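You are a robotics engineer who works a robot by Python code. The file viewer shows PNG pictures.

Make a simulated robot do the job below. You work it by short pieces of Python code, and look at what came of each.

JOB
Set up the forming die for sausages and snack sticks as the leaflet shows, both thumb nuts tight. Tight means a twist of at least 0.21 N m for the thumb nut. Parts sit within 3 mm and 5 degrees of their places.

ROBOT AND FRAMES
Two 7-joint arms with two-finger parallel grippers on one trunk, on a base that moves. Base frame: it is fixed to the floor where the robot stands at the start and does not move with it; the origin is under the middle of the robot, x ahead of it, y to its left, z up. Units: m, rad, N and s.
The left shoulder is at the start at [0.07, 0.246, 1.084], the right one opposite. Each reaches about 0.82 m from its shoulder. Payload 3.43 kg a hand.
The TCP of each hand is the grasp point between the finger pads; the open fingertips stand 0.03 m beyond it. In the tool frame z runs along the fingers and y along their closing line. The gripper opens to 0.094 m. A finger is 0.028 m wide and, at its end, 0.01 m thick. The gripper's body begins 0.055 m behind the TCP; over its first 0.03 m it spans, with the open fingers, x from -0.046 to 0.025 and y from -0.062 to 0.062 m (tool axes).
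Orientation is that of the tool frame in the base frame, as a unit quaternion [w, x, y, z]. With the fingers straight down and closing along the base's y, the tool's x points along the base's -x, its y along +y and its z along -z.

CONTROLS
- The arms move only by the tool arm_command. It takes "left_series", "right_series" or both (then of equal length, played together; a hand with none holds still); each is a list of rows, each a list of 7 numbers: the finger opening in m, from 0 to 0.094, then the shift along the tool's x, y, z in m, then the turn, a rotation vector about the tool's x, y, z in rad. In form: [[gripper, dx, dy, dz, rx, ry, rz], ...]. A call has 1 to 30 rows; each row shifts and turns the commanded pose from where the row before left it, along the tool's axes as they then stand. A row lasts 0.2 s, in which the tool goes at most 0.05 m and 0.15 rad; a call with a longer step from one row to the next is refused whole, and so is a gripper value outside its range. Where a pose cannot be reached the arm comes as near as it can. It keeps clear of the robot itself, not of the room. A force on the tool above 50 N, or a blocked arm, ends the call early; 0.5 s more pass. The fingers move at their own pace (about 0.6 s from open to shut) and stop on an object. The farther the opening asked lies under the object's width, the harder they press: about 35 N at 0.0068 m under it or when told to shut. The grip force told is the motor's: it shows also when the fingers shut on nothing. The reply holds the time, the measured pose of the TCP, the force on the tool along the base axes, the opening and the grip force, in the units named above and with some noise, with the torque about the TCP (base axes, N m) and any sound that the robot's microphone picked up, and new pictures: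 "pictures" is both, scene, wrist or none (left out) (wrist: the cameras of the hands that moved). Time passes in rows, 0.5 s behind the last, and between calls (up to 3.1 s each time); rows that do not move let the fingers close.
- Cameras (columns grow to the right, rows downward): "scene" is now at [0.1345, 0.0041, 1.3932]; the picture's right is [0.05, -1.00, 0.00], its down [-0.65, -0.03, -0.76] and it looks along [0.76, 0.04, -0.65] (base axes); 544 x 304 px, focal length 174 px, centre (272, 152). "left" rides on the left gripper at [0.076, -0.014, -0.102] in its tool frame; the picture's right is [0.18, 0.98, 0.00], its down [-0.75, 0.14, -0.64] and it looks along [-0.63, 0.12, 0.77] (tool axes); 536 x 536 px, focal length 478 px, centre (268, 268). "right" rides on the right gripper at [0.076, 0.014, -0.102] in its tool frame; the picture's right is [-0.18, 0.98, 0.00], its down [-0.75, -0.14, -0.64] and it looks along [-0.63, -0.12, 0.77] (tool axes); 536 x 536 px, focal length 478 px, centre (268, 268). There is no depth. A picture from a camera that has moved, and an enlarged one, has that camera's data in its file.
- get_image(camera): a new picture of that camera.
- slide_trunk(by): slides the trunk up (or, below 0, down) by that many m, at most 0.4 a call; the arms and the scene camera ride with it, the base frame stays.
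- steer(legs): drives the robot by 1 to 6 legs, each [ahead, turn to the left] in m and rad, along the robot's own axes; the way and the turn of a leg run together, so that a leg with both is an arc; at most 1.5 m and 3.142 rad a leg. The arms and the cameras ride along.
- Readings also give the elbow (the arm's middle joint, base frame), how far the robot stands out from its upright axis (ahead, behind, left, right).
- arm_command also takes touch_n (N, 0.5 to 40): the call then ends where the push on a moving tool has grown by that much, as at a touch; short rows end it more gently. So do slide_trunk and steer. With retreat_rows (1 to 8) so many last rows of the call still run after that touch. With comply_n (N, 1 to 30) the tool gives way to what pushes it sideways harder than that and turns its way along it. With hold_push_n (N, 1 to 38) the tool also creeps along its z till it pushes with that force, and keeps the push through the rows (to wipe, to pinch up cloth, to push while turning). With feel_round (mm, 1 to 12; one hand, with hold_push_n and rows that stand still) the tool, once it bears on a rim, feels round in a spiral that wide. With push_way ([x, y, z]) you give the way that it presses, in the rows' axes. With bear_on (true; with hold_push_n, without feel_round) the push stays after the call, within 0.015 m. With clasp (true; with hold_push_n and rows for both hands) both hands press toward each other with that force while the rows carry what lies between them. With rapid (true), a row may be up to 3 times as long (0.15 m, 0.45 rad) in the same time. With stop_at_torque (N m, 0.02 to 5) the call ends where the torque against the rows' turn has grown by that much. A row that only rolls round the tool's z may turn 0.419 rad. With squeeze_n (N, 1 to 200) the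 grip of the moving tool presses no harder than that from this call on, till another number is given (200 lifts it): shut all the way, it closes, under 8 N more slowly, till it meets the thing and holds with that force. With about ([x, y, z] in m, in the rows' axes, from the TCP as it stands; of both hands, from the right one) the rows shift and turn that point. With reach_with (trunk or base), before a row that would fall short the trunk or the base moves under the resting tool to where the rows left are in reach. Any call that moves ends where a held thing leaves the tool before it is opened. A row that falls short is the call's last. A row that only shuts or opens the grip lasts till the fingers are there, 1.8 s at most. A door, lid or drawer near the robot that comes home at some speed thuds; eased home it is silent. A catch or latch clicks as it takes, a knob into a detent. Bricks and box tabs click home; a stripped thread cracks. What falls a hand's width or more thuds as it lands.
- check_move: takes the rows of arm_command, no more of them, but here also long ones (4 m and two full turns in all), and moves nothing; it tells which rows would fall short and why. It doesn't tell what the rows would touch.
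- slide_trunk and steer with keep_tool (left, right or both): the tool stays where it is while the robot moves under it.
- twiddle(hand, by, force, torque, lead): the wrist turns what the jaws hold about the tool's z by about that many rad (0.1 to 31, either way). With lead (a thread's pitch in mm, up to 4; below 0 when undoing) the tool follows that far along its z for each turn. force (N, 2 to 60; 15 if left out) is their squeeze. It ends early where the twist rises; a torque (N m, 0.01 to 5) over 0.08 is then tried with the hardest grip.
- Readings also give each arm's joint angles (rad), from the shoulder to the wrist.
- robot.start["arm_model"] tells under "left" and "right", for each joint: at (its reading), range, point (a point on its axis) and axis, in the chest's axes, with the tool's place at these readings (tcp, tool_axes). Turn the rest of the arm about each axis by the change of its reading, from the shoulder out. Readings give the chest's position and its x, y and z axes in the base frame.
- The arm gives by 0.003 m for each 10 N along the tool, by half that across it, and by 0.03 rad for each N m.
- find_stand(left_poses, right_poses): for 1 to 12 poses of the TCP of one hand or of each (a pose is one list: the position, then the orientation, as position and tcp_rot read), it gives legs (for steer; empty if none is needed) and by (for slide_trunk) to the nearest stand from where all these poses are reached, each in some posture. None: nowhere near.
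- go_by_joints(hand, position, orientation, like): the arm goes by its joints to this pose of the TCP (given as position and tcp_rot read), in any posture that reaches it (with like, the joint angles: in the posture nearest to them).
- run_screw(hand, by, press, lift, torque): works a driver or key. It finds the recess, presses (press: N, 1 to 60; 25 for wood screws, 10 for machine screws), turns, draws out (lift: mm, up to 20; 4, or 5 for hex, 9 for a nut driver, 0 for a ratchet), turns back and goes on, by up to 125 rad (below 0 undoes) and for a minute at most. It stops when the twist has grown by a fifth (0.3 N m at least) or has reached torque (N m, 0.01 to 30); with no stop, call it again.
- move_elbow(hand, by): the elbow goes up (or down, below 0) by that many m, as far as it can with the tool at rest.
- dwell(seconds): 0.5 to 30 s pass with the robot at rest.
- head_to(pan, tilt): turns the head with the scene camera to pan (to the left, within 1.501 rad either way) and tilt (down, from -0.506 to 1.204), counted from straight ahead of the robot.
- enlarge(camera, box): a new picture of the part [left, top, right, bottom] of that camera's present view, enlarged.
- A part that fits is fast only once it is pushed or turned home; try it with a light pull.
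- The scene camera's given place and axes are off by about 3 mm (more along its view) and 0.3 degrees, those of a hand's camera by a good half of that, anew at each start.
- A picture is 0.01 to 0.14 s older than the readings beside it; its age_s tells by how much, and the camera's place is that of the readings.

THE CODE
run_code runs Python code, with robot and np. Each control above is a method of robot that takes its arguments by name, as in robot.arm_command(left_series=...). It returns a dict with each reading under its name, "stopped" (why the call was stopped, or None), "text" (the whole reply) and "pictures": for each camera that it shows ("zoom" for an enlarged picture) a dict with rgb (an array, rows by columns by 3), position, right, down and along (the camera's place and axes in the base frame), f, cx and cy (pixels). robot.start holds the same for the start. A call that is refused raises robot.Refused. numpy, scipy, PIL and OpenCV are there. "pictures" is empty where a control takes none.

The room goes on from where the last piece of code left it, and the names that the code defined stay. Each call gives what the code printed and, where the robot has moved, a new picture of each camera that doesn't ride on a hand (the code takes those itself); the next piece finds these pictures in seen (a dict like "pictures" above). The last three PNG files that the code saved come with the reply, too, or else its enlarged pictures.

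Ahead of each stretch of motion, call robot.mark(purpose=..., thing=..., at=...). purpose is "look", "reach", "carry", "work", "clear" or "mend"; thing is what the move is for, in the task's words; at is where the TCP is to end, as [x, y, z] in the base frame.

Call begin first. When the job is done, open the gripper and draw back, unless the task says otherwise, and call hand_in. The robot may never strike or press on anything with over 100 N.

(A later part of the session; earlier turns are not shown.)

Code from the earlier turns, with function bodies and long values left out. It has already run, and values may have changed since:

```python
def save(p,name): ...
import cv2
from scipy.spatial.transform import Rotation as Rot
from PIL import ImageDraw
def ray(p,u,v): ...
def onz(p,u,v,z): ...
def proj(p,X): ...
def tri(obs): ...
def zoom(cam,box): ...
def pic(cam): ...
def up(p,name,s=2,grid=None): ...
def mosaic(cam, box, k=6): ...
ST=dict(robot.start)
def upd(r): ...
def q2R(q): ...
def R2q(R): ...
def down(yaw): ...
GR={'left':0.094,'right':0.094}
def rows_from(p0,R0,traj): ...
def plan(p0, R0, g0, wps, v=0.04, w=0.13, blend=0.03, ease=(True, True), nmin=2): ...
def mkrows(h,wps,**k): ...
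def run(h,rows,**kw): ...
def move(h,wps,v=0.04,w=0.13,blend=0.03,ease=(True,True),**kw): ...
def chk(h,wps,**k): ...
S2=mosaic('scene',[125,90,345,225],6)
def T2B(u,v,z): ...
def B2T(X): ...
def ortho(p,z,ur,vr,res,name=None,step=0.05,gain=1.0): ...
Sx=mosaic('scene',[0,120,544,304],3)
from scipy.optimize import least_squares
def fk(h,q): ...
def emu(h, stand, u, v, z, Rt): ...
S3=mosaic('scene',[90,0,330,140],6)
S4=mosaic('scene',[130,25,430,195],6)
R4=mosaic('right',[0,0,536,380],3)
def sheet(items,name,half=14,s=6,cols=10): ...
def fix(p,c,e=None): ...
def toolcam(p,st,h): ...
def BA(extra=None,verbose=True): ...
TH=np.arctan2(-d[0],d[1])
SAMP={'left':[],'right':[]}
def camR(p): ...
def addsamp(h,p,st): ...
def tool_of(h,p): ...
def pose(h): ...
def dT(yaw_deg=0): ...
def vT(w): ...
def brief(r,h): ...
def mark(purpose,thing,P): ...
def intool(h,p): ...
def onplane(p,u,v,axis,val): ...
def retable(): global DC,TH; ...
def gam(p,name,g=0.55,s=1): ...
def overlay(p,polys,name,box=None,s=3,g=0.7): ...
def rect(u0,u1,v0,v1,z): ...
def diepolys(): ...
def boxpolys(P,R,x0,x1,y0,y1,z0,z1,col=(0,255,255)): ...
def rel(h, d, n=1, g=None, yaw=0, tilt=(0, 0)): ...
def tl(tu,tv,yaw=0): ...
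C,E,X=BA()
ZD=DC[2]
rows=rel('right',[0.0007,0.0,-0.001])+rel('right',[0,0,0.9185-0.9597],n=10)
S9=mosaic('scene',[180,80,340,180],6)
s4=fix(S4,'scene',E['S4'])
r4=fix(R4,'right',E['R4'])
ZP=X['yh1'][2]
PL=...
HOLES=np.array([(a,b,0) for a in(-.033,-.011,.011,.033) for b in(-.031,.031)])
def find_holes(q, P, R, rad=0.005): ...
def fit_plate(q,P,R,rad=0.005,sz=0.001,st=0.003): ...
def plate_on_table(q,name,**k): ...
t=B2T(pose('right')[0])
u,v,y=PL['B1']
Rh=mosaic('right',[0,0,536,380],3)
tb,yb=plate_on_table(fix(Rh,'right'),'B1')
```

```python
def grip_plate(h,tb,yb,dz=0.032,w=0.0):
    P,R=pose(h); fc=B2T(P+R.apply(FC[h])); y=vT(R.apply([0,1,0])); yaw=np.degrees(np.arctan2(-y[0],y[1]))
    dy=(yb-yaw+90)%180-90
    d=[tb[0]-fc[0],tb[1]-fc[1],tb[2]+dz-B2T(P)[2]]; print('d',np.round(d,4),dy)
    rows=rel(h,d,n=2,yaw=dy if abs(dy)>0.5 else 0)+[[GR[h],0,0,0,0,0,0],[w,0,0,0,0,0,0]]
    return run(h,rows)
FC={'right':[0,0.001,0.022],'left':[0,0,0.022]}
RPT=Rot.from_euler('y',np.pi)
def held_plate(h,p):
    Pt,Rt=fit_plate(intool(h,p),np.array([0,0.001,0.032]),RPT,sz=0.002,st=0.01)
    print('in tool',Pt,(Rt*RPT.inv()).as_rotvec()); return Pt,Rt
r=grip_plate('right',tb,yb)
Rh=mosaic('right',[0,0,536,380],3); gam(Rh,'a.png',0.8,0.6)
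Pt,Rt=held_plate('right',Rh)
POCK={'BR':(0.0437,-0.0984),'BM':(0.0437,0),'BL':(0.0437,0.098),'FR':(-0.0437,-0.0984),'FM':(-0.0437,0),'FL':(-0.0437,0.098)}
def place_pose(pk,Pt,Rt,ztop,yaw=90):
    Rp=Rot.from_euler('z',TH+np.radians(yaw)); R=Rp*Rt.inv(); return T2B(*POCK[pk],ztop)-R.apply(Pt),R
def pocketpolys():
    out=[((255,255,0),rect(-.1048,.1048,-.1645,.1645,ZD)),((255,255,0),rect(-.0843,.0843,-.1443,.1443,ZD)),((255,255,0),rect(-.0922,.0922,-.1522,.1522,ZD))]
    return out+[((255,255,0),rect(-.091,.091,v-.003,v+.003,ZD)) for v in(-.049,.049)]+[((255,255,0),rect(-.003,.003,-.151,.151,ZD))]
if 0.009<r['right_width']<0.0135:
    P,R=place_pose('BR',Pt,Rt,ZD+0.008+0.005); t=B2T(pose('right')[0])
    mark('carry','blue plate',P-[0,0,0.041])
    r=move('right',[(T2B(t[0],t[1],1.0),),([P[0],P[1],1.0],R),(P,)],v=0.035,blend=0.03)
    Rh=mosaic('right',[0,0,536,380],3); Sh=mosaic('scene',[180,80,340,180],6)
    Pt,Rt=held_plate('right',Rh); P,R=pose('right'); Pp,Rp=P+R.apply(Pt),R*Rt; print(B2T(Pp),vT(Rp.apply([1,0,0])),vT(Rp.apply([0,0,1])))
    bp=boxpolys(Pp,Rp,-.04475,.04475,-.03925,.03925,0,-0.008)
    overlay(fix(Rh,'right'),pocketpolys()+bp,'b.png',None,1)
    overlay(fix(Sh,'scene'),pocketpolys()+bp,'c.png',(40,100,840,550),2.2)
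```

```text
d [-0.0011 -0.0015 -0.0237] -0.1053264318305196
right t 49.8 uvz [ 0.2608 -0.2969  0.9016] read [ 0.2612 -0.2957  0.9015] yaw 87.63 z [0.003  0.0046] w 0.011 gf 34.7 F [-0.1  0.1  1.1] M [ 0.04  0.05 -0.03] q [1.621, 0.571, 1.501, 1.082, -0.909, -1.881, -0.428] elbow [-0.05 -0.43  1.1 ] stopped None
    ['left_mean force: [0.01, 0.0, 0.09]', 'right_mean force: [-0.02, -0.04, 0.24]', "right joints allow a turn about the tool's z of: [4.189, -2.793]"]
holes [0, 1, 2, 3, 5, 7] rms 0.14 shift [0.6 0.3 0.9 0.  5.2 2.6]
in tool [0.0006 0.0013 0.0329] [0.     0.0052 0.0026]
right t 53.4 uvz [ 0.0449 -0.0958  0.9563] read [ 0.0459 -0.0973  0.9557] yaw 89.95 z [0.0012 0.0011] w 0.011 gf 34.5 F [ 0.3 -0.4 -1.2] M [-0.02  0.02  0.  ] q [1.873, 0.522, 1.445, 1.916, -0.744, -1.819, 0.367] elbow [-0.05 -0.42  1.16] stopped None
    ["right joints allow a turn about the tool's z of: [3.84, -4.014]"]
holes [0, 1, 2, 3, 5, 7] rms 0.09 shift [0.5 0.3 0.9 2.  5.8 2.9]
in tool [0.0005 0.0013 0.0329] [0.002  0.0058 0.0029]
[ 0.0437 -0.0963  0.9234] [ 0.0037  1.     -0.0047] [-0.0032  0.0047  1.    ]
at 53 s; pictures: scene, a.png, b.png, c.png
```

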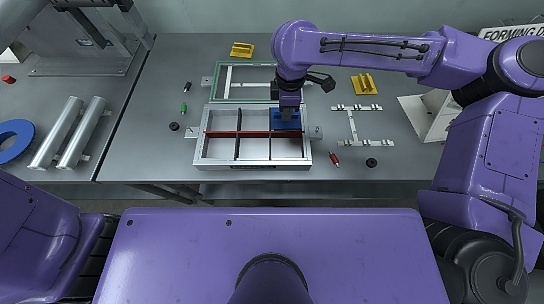

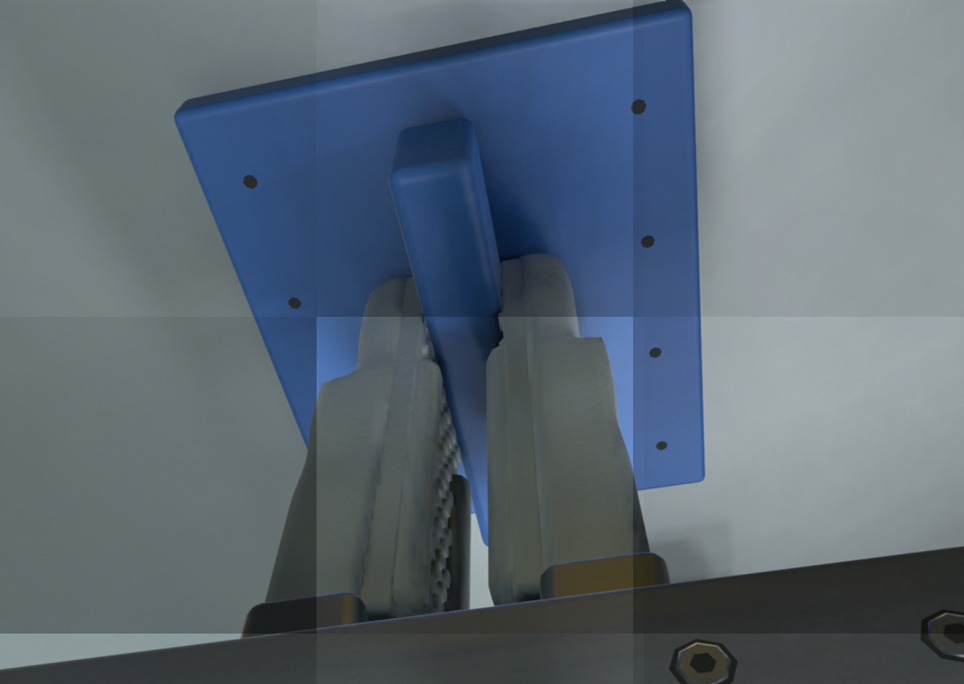

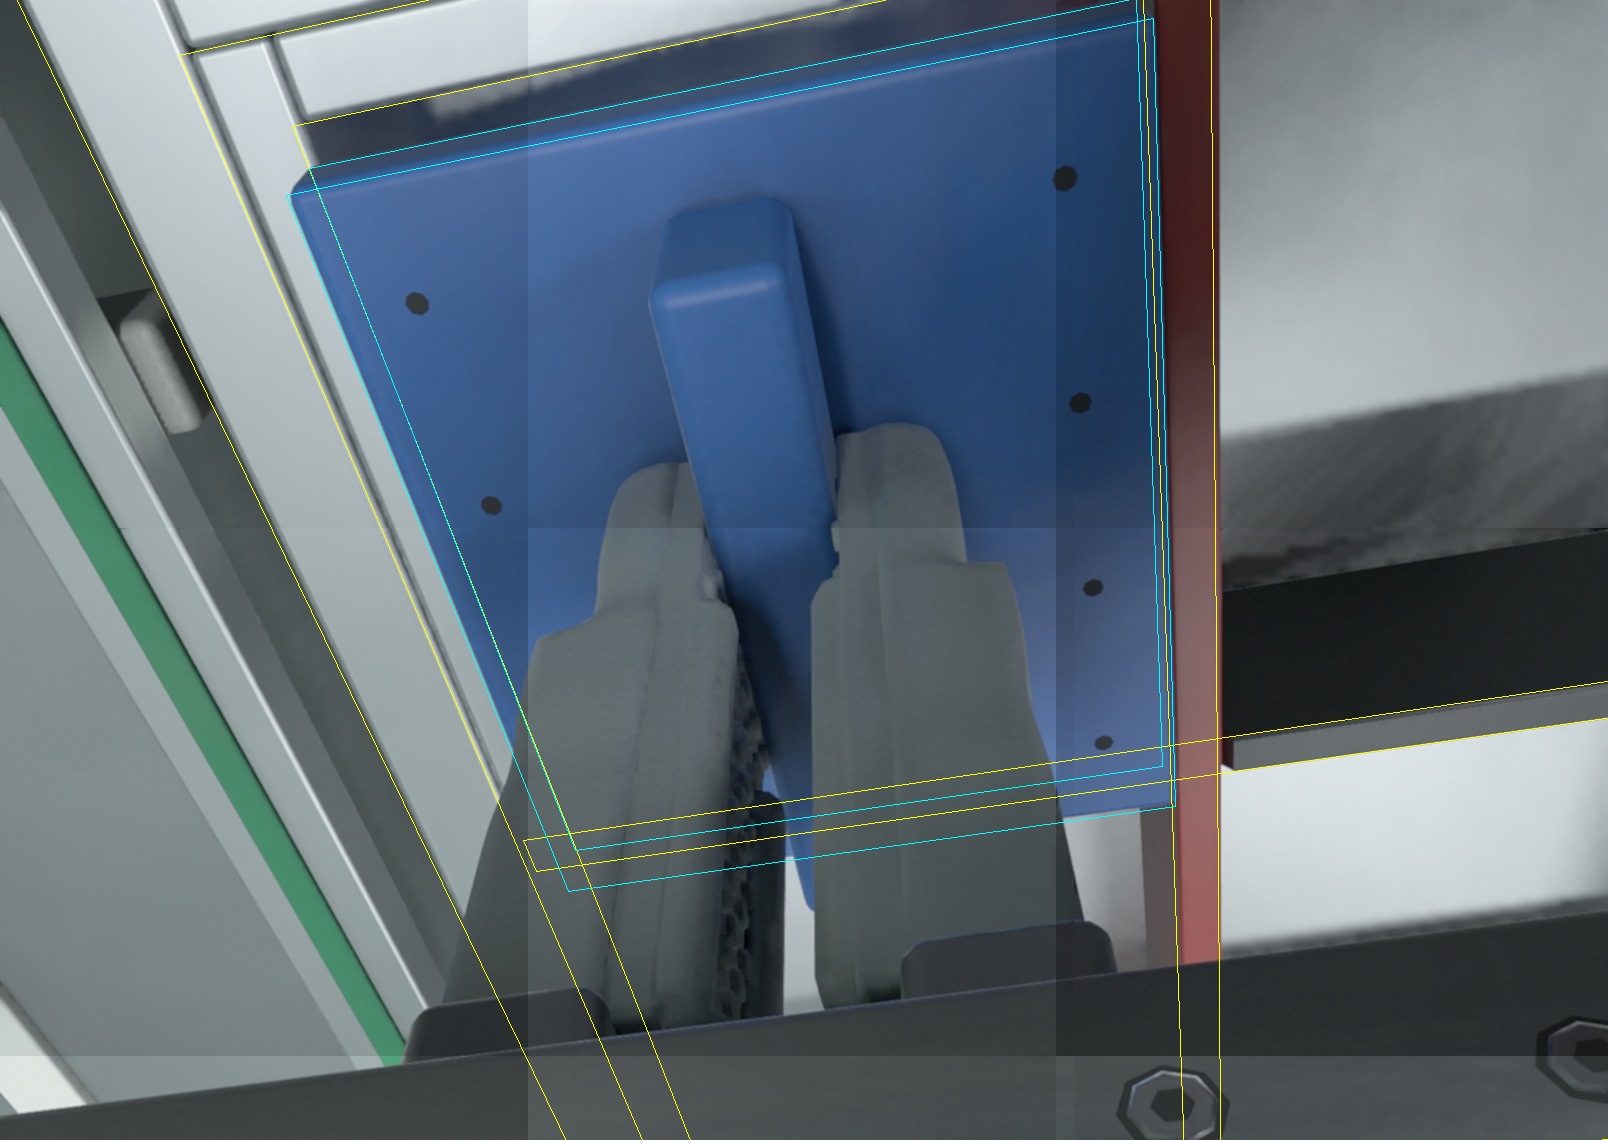

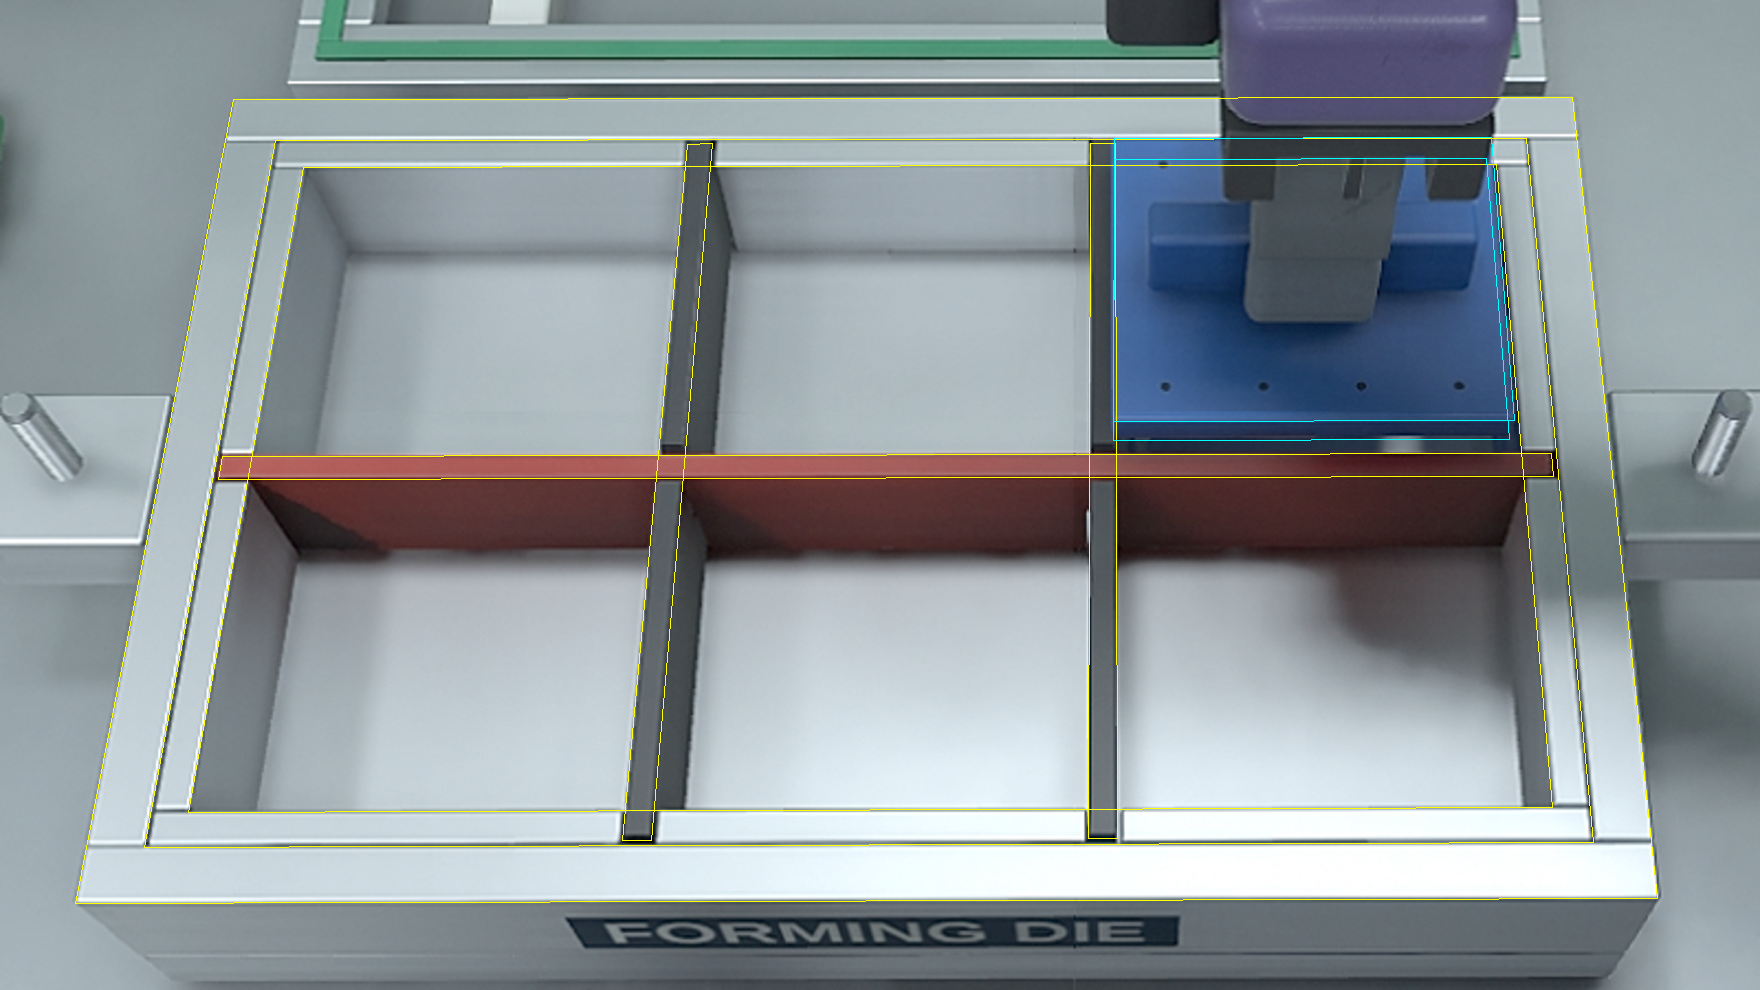

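```python
def insert(h,d,depth,yaw=0,touch=4):
    rows=rel(h,[d[0],d[1],-0.0005],yaw=yaw)+rel(h,[0,0,-0.001])+rel(h,[0,0,-(depth+0.0025-0.0015)],n=9)
    z0=pose(h)[0][2]; r=run(h,rows,touch_n=touch); print('went down',z0-pose(h)[0][2],'of',depth); return r
r=insert('right',(-0.0006,-0.002),0.9234-0.8837)
Sh=mosaic('scene',[180,80,340,180],6); up(Sh,'a.png',1.3)
Rh=pic('right'); gam(Rh,'b.png',0.8,1.5)
Sl=mosaic('scene',[0,0,180,180],4); up(Sl,'c.png',1.3)
```

```text
right t 54.9 uvz [ 0.045  -0.0994  0.9502] read [ 0.0437 -0.0979  0.9494] yaw 89.92 z [0.0012 0.0022] w 0.011 gf 35.3 F [-0.7  0.2 -0.4] M [ 0.01  0.05 -0.01] q [1.869, 0.529, 1.431, 1.927, -0.759, -1.803, 0.358] elbow [-0.05 -0.42  1.16] stopped stopped in row 5 (right hand): the force on the tool changed by as much as was asked; the commanded pose now lies on the row's line, as far along as the tool got
    ["right joints allow a turn about the tool's z of: [3.84, -4.014]", "stopped in row 5 (right hand): the force on the tool changed by as much as was asked; the commanded pose now lies on the row's line, as far along as the tool got"]
went down 0.0061171272460615045 of 0.03969999999999996
at 55 s; pictures: scene, a.png, b.png, c.png
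```

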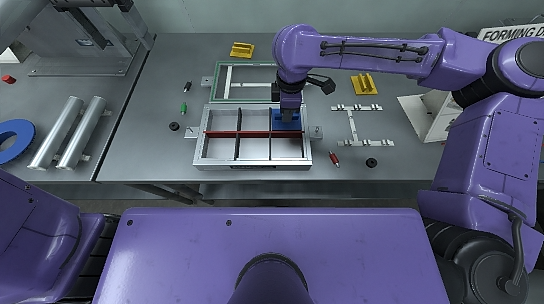

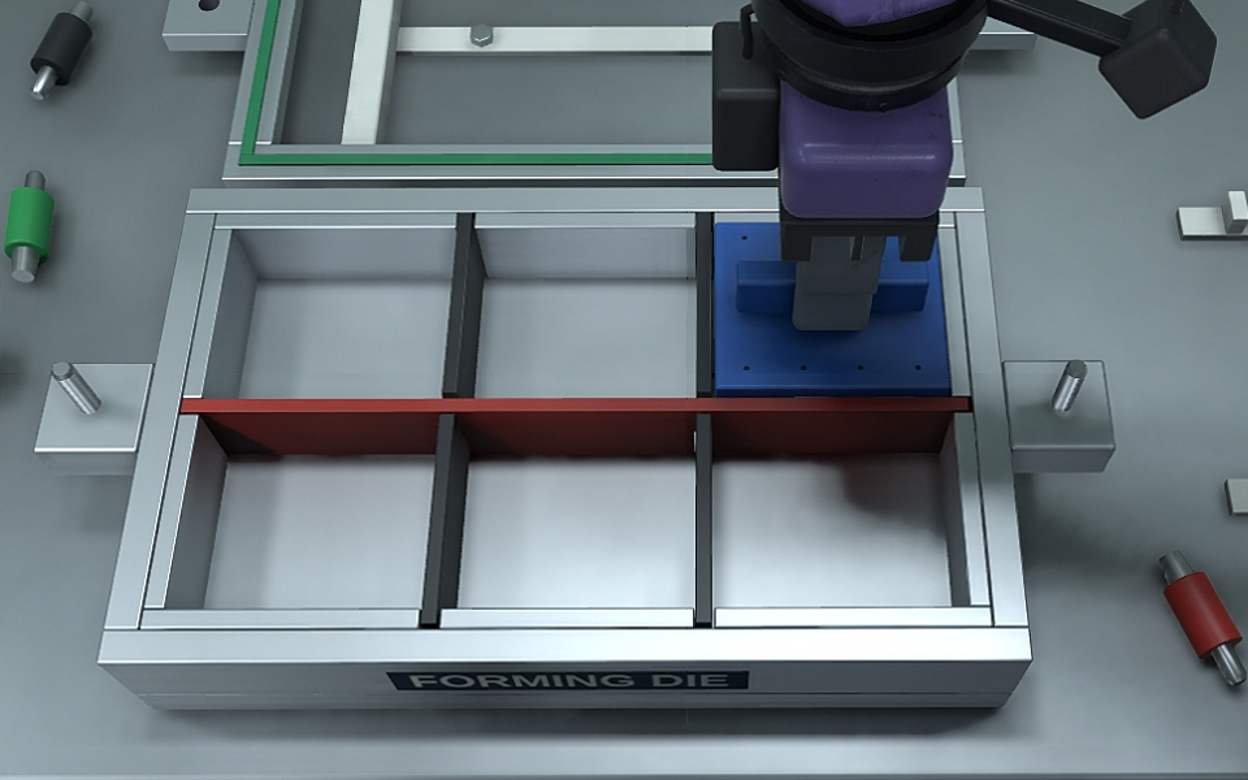

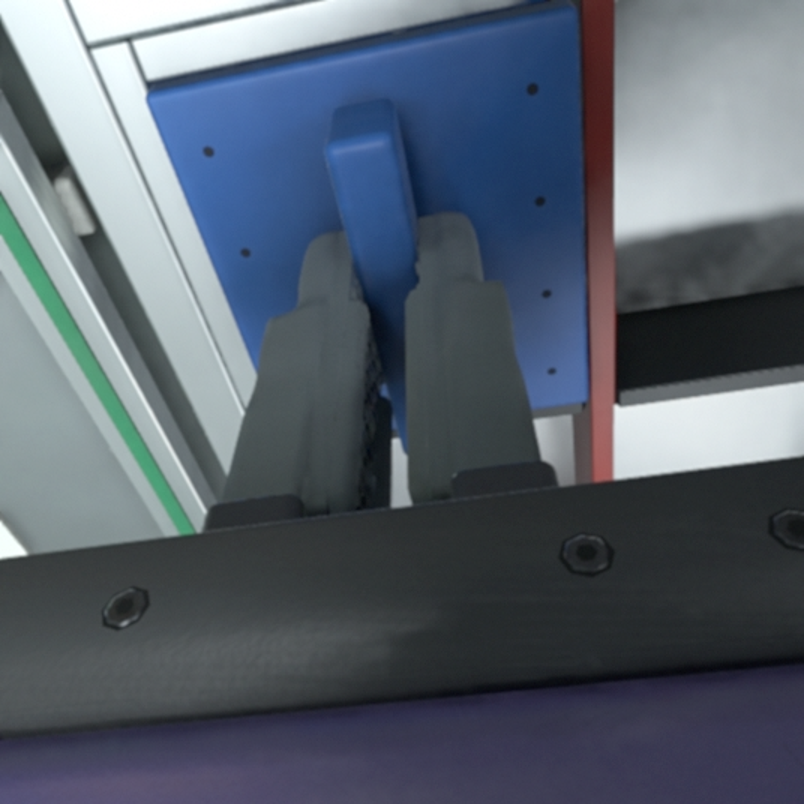

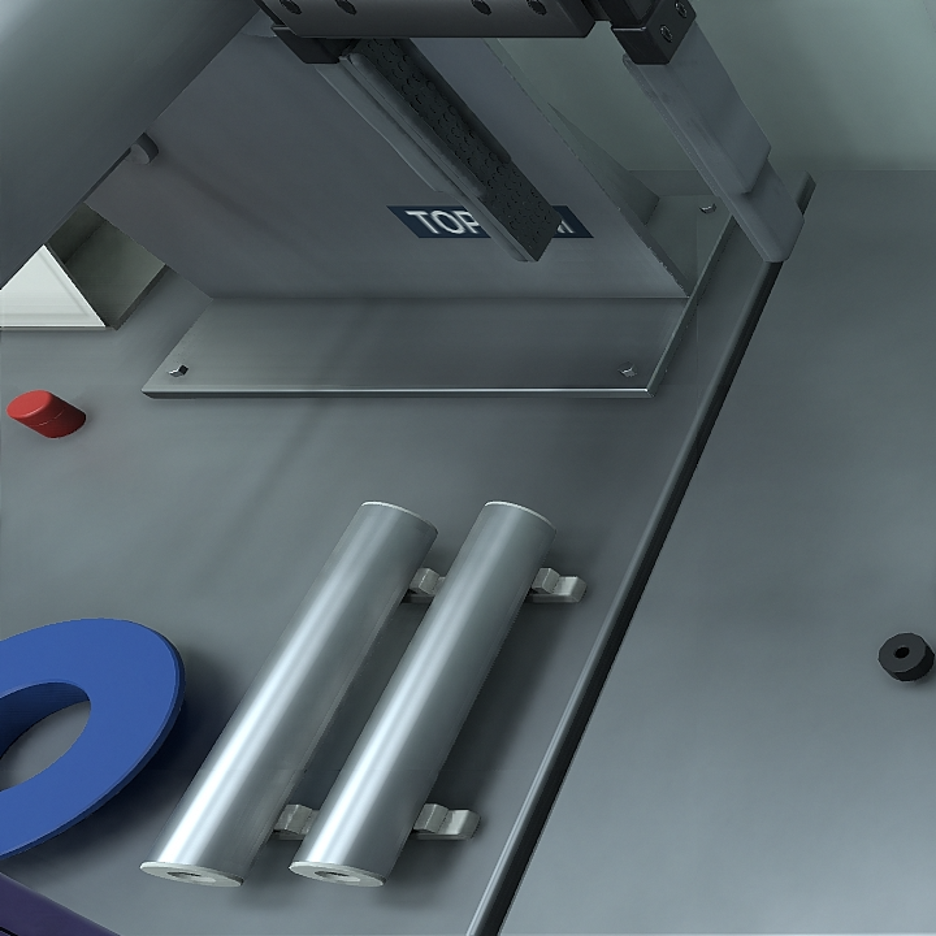

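```python
def look_pocket(h,pk,name='a.png'):
    global Rh,Pt,Rt,Pp,Rp
    Rh=mosaic(h,[0,0,536,380],3); Pt,Rt=held_plate(h,Rh); P,R=tool_of(h,Rh); Pp,Rp=P+R.apply(Pt),R*Rt
    print('plate',B2T(Pp),'long axis',vT(Rp.apply([1,0,0])),'normal',vT(Rp.apply([0,0,1])))
    u,v=POCK[pk]; res=0.00012; ur=(u-0.075,u+0.075); vr=(v-0.075,v+0.075)
    I=ortho(fix(Rh,h),ZD,ur,vr,res,None,step=None,gain=1.2); d=ImageDraw.Draw(I)
    for col,Pl in pocketpolys()+boxpolys(Pp,Rp,-.04475,.04475,-.03925,.03925,0,-0.008)[1:]:
        d.line([((vr[1]-B2T(x)[1])/res,(ur[1]-B2T(x)[0])/res) for x in Pl],fill=col)
    I.save(name)
look_pocket('right','BR')
P2,R2=fit_plate(fix(Sh,'scene'),Pp,Rp,sz=0.0003); print(B2T(P2),vT(R2.apply([1,0,0])))
overlay(fix(Sh,'scene'),pocketpolys(),'b.png',(500,140,780,330),5)
```

```text
holes [0, 1, 2, 3, 5, 7] rms 0.11 shift [0.6 0.3 0.9 1.6 6.  2.5]
in tool [0.0006 0.0013 0.0329] [0.0016 0.006  0.0025]
plate [ 0.0437 -0.0999  0.9173] long axis [ 0.004   1.     -0.0038] normal [-0.0029  0.0038  1.    ]
holes [1, 3, 5, 6, 7] rms 0.22 shift [-0.1  1.5 -0.1 -0.7  0.6  2. ]
[ 0.0442 -0.0985  0.9172] [ 0.0019  1.     -0.0042]
at 55 s; pictures: a.png, b.png
```

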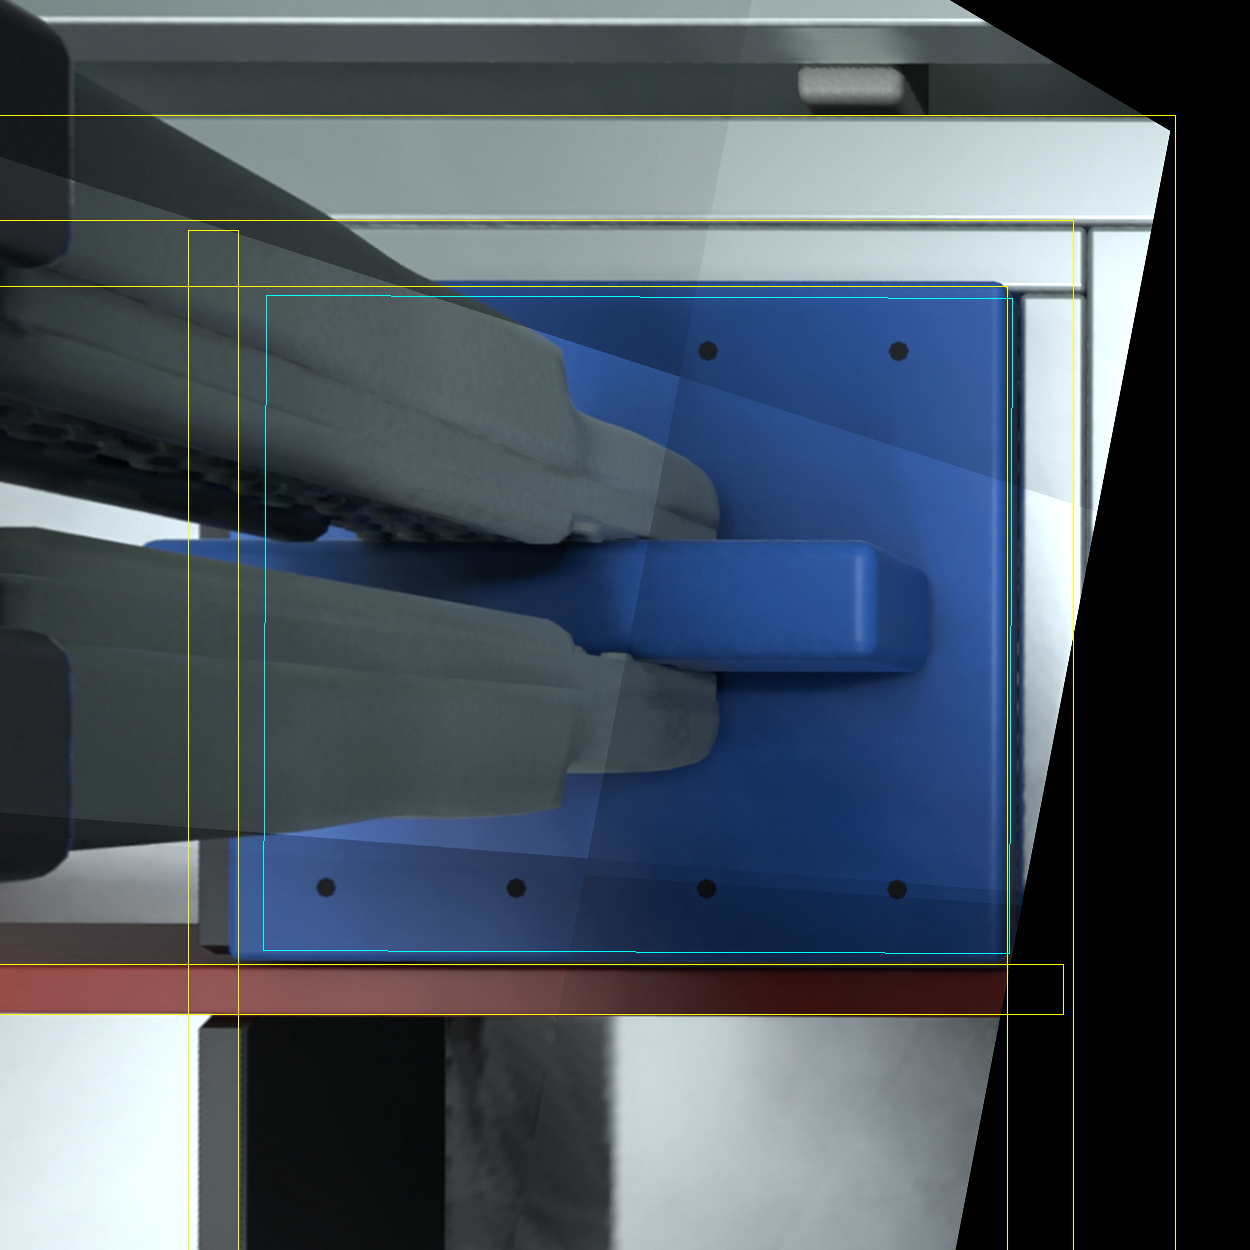

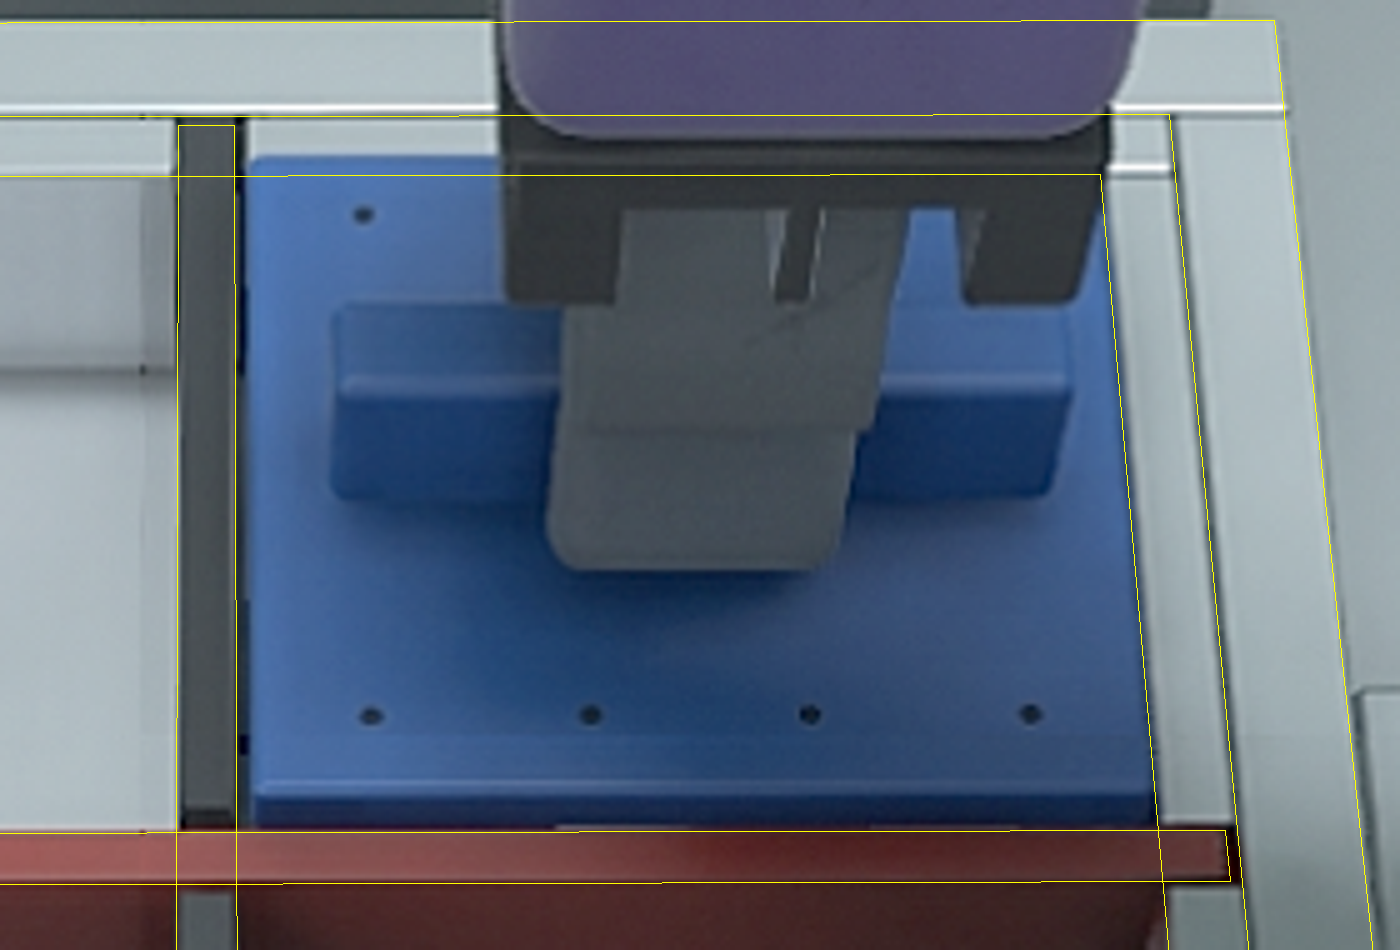

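```python
z0=pose('right')[0][2]
r=run('right',rel('right',[0,0,-0.036],n=9),touch_n=5); print(z0-pose('right')[0][2])
Sh=mosaic('scene',[180,80,340,180],6); up(Sh,'a.png',1.3)
# where the neighbour's axle stands (for the turn of the base)
p0=fix(robot.start['pictures']['scene'],'scene'); sl=fix(Sl,'scene')
print('upright base',B2T(onz(sl,213/1.3,298/1.3,0.87)),B2T(onz(sl,688/1.3,298/1.3,0.87)))
def onu(p,u,v,uu):
    o,d=ray(p,u,v); o=B2T(o); d=vT(d); return o+d*(uu-o[0])/d[0]
def onv(p,u,v,vv):
    o,d=ray(p,u,v); o=B2T(o); d=vT(d); return o+d*(vv-o[1])/d[1]
uu=B2T(onz(sl,213/1.3,298/1.3,0.87))[0]
a=onu(p0,31,103,uu); print('axle root',a)
print('axle at picture edge',onv(sl,0,280/1.3,a[1]+0.02),onv(sl,0,0,a[1]))
```

```text
right t 57.4 uvz [ 0.0447 -0.098   0.9201] read [ 0.0441 -0.0986  0.9191] yaw 89.89 z [0.0026 0.0038] w 0.011 gf 34.9 F [-0.9 -0.5  0.2] M [ 0.1  -0.02 -0.03] q [1.822, 0.527, 1.393, 1.941, -0.852, -1.735, 0.34] elbow [-0.05 -0.42  1.15] stopped stopped in row 9 (right hand): the force on the tool changed by as much as was asked; the commanded pose now lies on the row's line, as far along as the tool got
    ["right joints allow a turn about the tool's z of: [3.84, -4.014]", "stopped in row 9 (right hand): the force on the tool changed by as much as was asked; the commanded pose now lies on the row's line, as far along as the tool got"]
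0.03005864647158618
upright base [0.3831 0.8926 0.87  ] [0.3825 0.5185 0.87  ]
axle root [0.3831 0.6524 1.0937]
axle at picture edge [0.1642 0.6724 1.0447] [0.28   0.6524 1.1112]
at 57 s; pictures: scene, a.png
```

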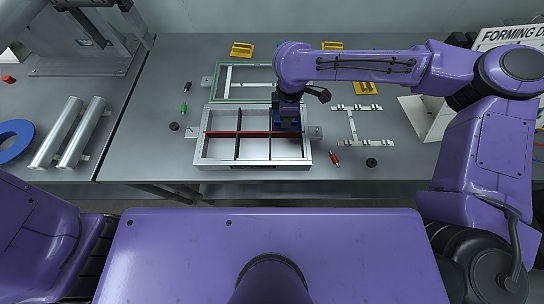

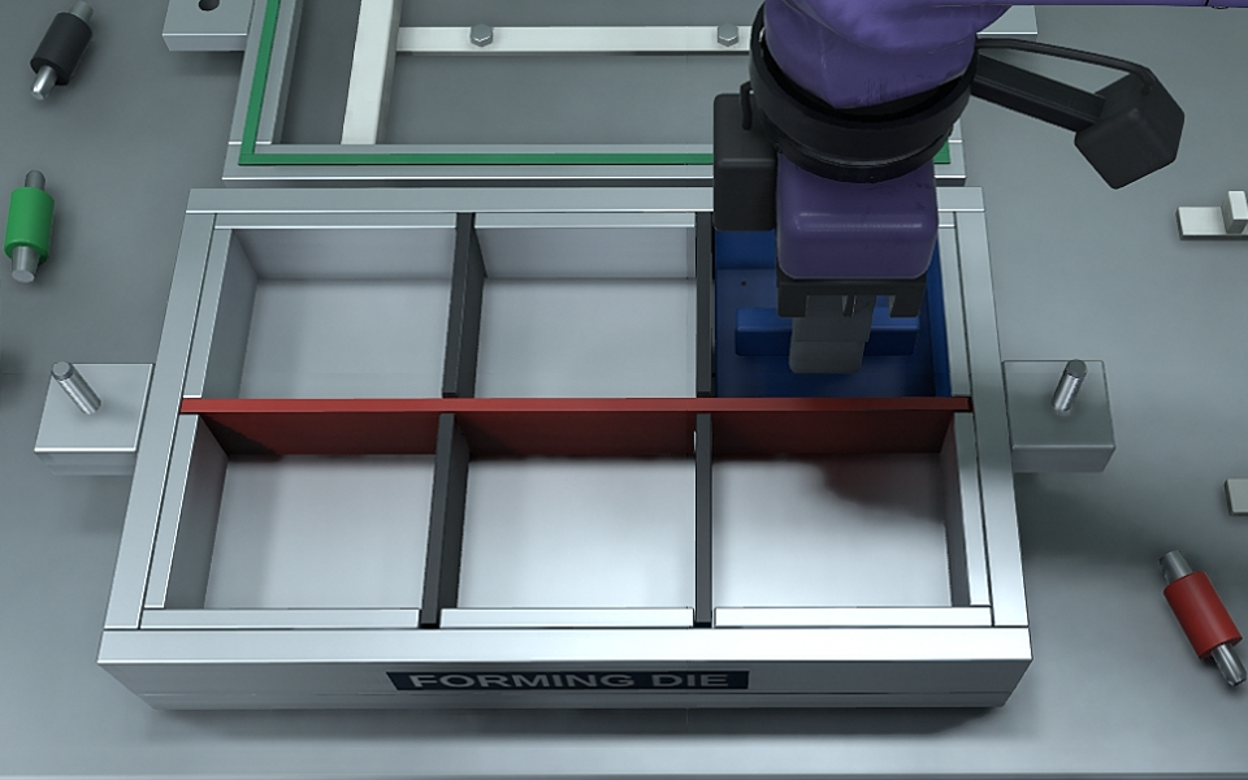

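```python
Z=mosaic('scene',[170,175,350,215],6); gam(Z,'a.png',0.5,1.6)
sx=fix(Sx,'scene')
for z in (0.18,0.2,0.22,0.24): print(z,B2T(onz(sx,521,475,z)),B2T(onz(sx,900,347,z)))
print(ST['stands out'],B2T(ST['chest position']))
```

```text
0.18 [-0.0595  0.4071  0.18  ] [-0.0569 -0.3914  0.18  ]
0.2 [-0.0668  0.3996  0.2   ] [-0.0643 -0.3857  0.2   ]
0.22 [-0.0742  0.3921  0.22  ] [-0.0717 -0.38    0.22  ]
0.24 [-0.0815  0.3846  0.24  ] [-0.0791 -0.3743  0.24  ]
[0.524, 0.272, 0.382, 0.431] [-0.375  -0.0521  1.084 ]
at 57 s; pictures: a.png
```

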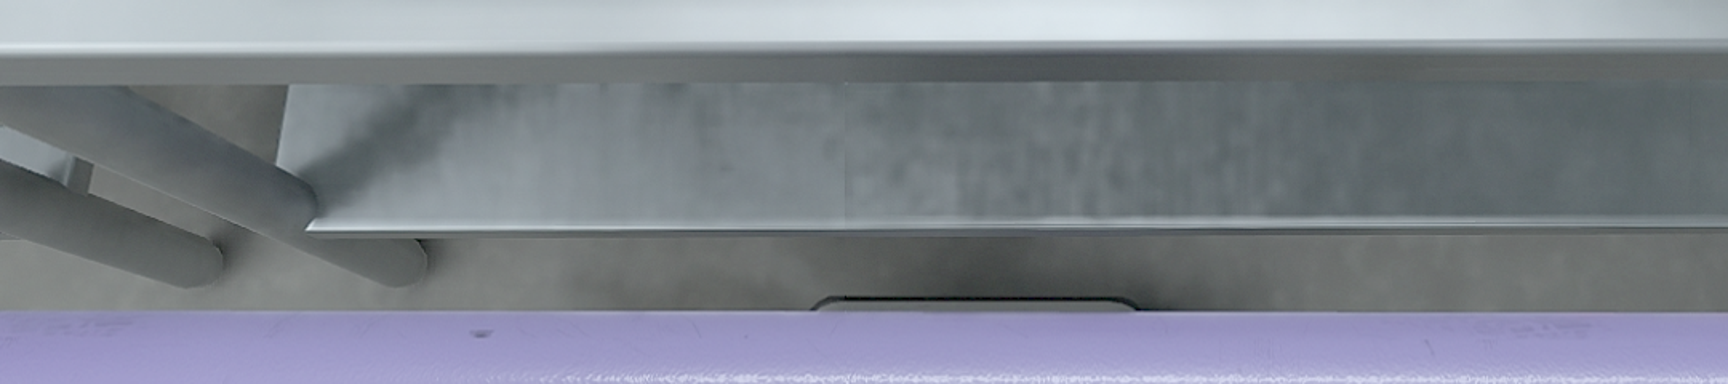

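```python
zq=fix(Z,'scene')
Xs,e=tri([(sx,521,475),(zq,306/1.6,231/1.6)]); print(B2T(Xs),e)
c=B2T(ST['chest position'])
for z in (0.08,0.15,0.22):
    for uv in [(975,296),(835,297),(812,310)]:
        t=B2T(onz(zq,uv[0]/1.6,uv[1]/1.6,z)); print(z,t-c*[1,1,0],np.hypot(*(t-c)[:2]))
for n in ('B2','B3','Y2','Y3'):
    u,v,y=PL[n]
    print(n,robot.find_stand(right_poses=[[float(x) for x in T2B(u-0.04,v,0.9)]+R2q(dT(y))])['text'])
```

```text
[-0.0888  0.3779  0.2603] [0.0008895300408755171, 0.0008895300408757468]
0.08 [ 0.267  -0.0003  0.08  ] 0.2670080291800101
0.08 [0.2667 0.1031 0.08  ] 0.2859633467737606
0.08 [0.2576 0.1198 0.08  ] 0.28405858657084365
0.15 [ 0.2582 -0.0003  0.15  ] 0.2581537116709912
0.15 [0.2579 0.0975 0.15  ] 0.27569038988963823
0.15 [0.2492 0.1132 0.15  ] 0.27374297993567054
0.22 [ 0.2493 -0.0003  0.22  ] 0.2492993942105217
0.22 [0.249  0.0918 0.22  ] 0.26543435309147717
0.22 [0.2409 0.1067 0.22  ] 0.26345065214869845
B2 legs: None
by: None
B3 legs: [[0.0, 1.326], [-0.3092, 0.0], [0.0, -0.279]]
by: 0.0
Y2 legs: None
by: None
Y3 legs: [[0.0, -1.107], [-0.1677, 0.0], [0.0, 2.154]]
by: 0.0
at 57 s; pictures: scene
```

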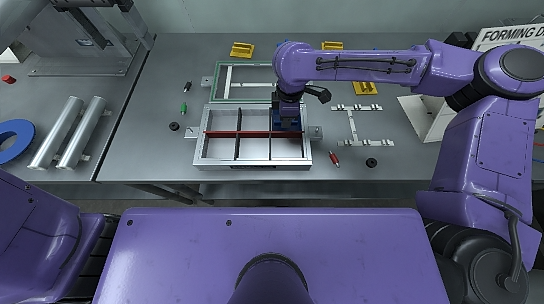

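```python
def stand_of(r):
    if r.get('legs') is None: return None
    x,y=ST['chest position'][:2]; a=np.arctan2(ST['chest axes'][0][1],ST['chest axes'][0][0])
    for d,t in r['legs']:
        x+=d*np.cos(a+t/2);y+=d*np.sin(a+t/2);a+=t
    return B2T([x,y,0])[:2],round(np.degrees(a-TH),1),r['by']
for u,v in [(0.24,-0.3),(0.25,0.1),(0.25,-0.05),(0.22,0.15),(0.27,-0.3),(0.29,-0.25),(0.32,-0.25),(0.35,-0.22),(0.37,-0.15)]:
    r=robot.find_stand(right_poses=[[float(x) for x in T2B(u,v,0.93)]+R2q(dT(45))]); print(u,v,stand_of(r))
```

```text
0.24 -0.3 (array([-0.4505, -0.1265]), np.float64(29.6), 0.0)
0.25 0.1 (array([-0.45  , -0.0516]), np.float64(59.6), 0.0)
0.25 -0.05 (array([-0.45  , -0.0516]), np.float64(59.6), 0.0)
0.22 0.15 (array([-0.45  , -0.0516]), np.float64(59.6), 0.0)
0.27 -0.3 (array([-0.4505, -0.1265]), np.float64(59.6), 0.0)
0.29 -0.25 (array([-0.4505, -0.1265]), np.float64(59.6), 0.0)
0.32 -0.25 (array([-0.4505, -0.1265]), np.float64(59.6), 0.0)
0.35 -0.22 (array([-0.4505, -0.1265]), np.float64(59.6), 0.0)
0.37 -0.15 (array([-0.45  , -0.0516]), np.float64(59.6), 0.0)
at 57 s; pictures: scene
```

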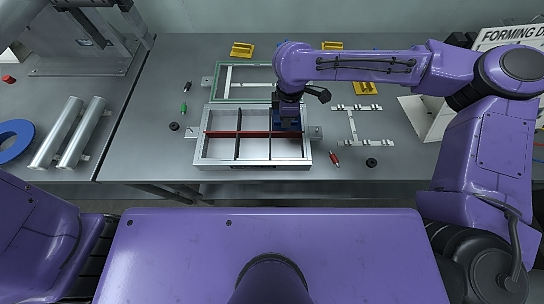

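```python
t=B2T(pose('right')[0])
mark('clear','blue plate',T2B(t[0],t[1],0.99))
r=run('right',[[0.032,0,0,0,0,0,0]])
u,v,y=PL['B2']
mark('reach','second blue plate',T2B(u,v,0.90))
r=move('right',[(T2B(t[0],t[1],1.0),),(T2B(0.2,-0.11,1.0),tl(0,0,55))],v=0.04,blend=0.04)
Sh=mosaic('scene',[180,80,340,180],6); up(Sh,'a.png',1.3)
P2,R2=fit_plate(fix(Sh,'scene'),T2B(*POCK['BR'],0.8852),Rot.from_euler('z',TH+np.pi/2),sz=0.0001,st=0.0001); print(B2T(P2),vT(R2.apply([1,0,0])))
r=upd(robot.steer(legs=[[0.0,0.755]],keep_tool='right')); brief(r,'right'); print(B2T(ST['chest position']),stand_of({'legs':[],'by':0}))
c=chk('right',[(T2B(u,v,0.97),tl(0,0,y)),(T2B(u,v,0.90),)])
u3,v3,y3=PL['B3']
c=chk('right',[(T2B(u3,v3,0.95),tl(0,0,y3)),(T2B(u3,v3,0.90),)])
c=chk('right',[(T2B(*POCK['BM'],0.99),tl(0,0,90)),(T2B(*POCK['BM'],0.915),)])
```

```text
right t 57.9 uvz [ 0.0449 -0.0981  0.9198] read [ 0.0443 -0.0986  0.9189] yaw 89.89 z [0.0025 0.004 ] w 0.0321 gf 0.0 F [ 0.5 -0.4  1.4] M [ 0.03 -0.01  0.  ] q [1.822, 0.529, 1.393, 1.943, -0.853, -1.735, 0.34] elbow [-0.05 -0.42  1.15] stopped None
    ['left_mean force: [-0.12, 0.1, 0.04]', 'right_mean force: [-0.08, -0.33, 0.27]', "right joints allow a turn about the tool's z of: [3.84, -4.014]"]
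right t 60.2 uvz [ 0.1988 -0.1101  0.9999] read [ 0.1997 -0.1113  0.9995] yaw 55.44 z [-0.0028 -0.0016] w 0.0321 gf 0.0 F [ 0.3 -0.6 -0.6] M [ 0.02  0.03 -0.03] q [1.951, 0.269, 1.3, 1.201, -0.562, -1.897, 0.515] elbow [-0.03 -0.35  1.18] stopped None
    ["right joints allow a turn about the tool's z of: [3.142, -4.189]"]
holes [0, 2, 4, 6] rms 0.04 shift [ 1.1  0.2 -0.   0.   0.  -2.8]
[ 0.0448 -0.0986  0.8852] [0.0028 1.     0.    ]
right t 67.1 uvz [ 0.199  -0.1126  0.9989] read [ 0.1995 -0.1131  0.9982] yaw 55.00 z [-0.0022 -0.0018] w 0.0321 gf 0.1 F [-0.8 -0.9  0.2] M [0.02 0.02 0.  ] q [2.388, 1.658, 1.1, 2.051, -0.511, -2.456, 1.166] elbow [ 0.05 -0.39  1.07] stopped None
[-0.373  -0.0521  1.0846] (array([-0.373 , -0.0521]), np.float64(42.8), 0)
10 every row is in reach
14 every row is in reach
9 every row is in reach
at 67 s; pictures: scene, a.png
```

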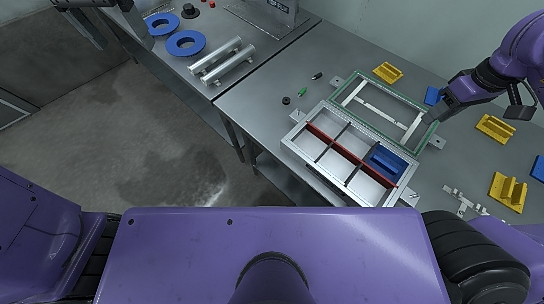

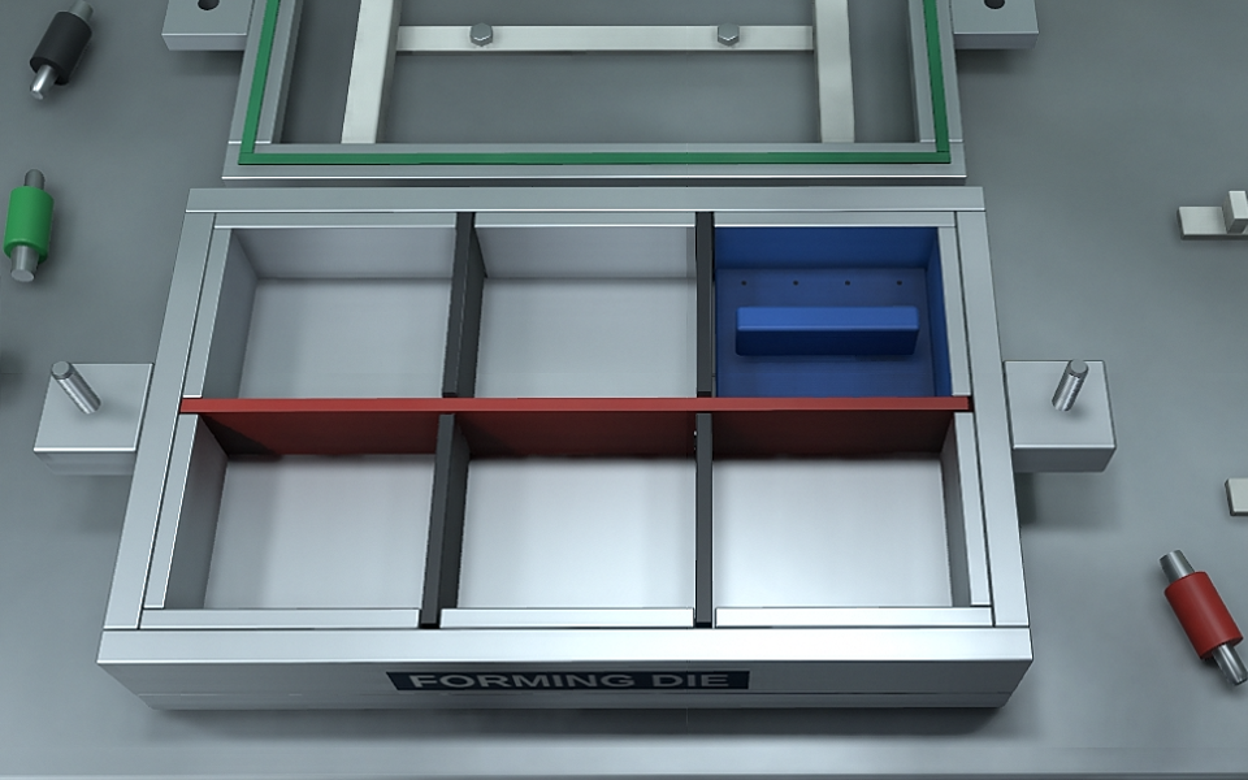

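```python
u,v,y=PL['B2']
r=move('right',[(T2B(u,v,0.975),tl(0,0,y),0.034),(T2B(u,v,0.927),)],v=0.035,blend=0.04)
Rh=mosaic('right',[0,0,536,380],3); addsamp('right',Rh,ST); gam(Rh,'a.png',0.8,0.6)
tb,yb=plate_on_table(fix(Rh,'right'),'B2',sz=0.002)
Sh=mosaic('scene',[260,50,530,210],6); overlay(fix(Sh,'scene'),pocketpolys(),'b.png',None,1)
```

```text
right t 69.7 uvz [ 0.4383 -0.1247  0.9267] read [ 0.4381 -0.1254  0.9271] yaw 12.91 z [ 0.0014 -0.0038] w 0.0354 gf 0.1 F [-0.8  0.3 -0.7] M [-0.02 -0.02  0.01] q [1.953, 1.026, 0.937, 0.81, -0.661, -1.803, 0.792] elbow [ 0.13 -0.25  1.14] stopped None
    ["right joints allow a turn about the tool's z of: [2.269, -3.84]"]
holes [0, 1, 2, 3] rms 0.06 shift [-0.7 -0.1  1.5 -0.5  0.  -3.6]
B2 [ 0.4372 -0.125   0.8689] yaw 12.59
at 70 s; pictures: scene, a.png, b.png
```

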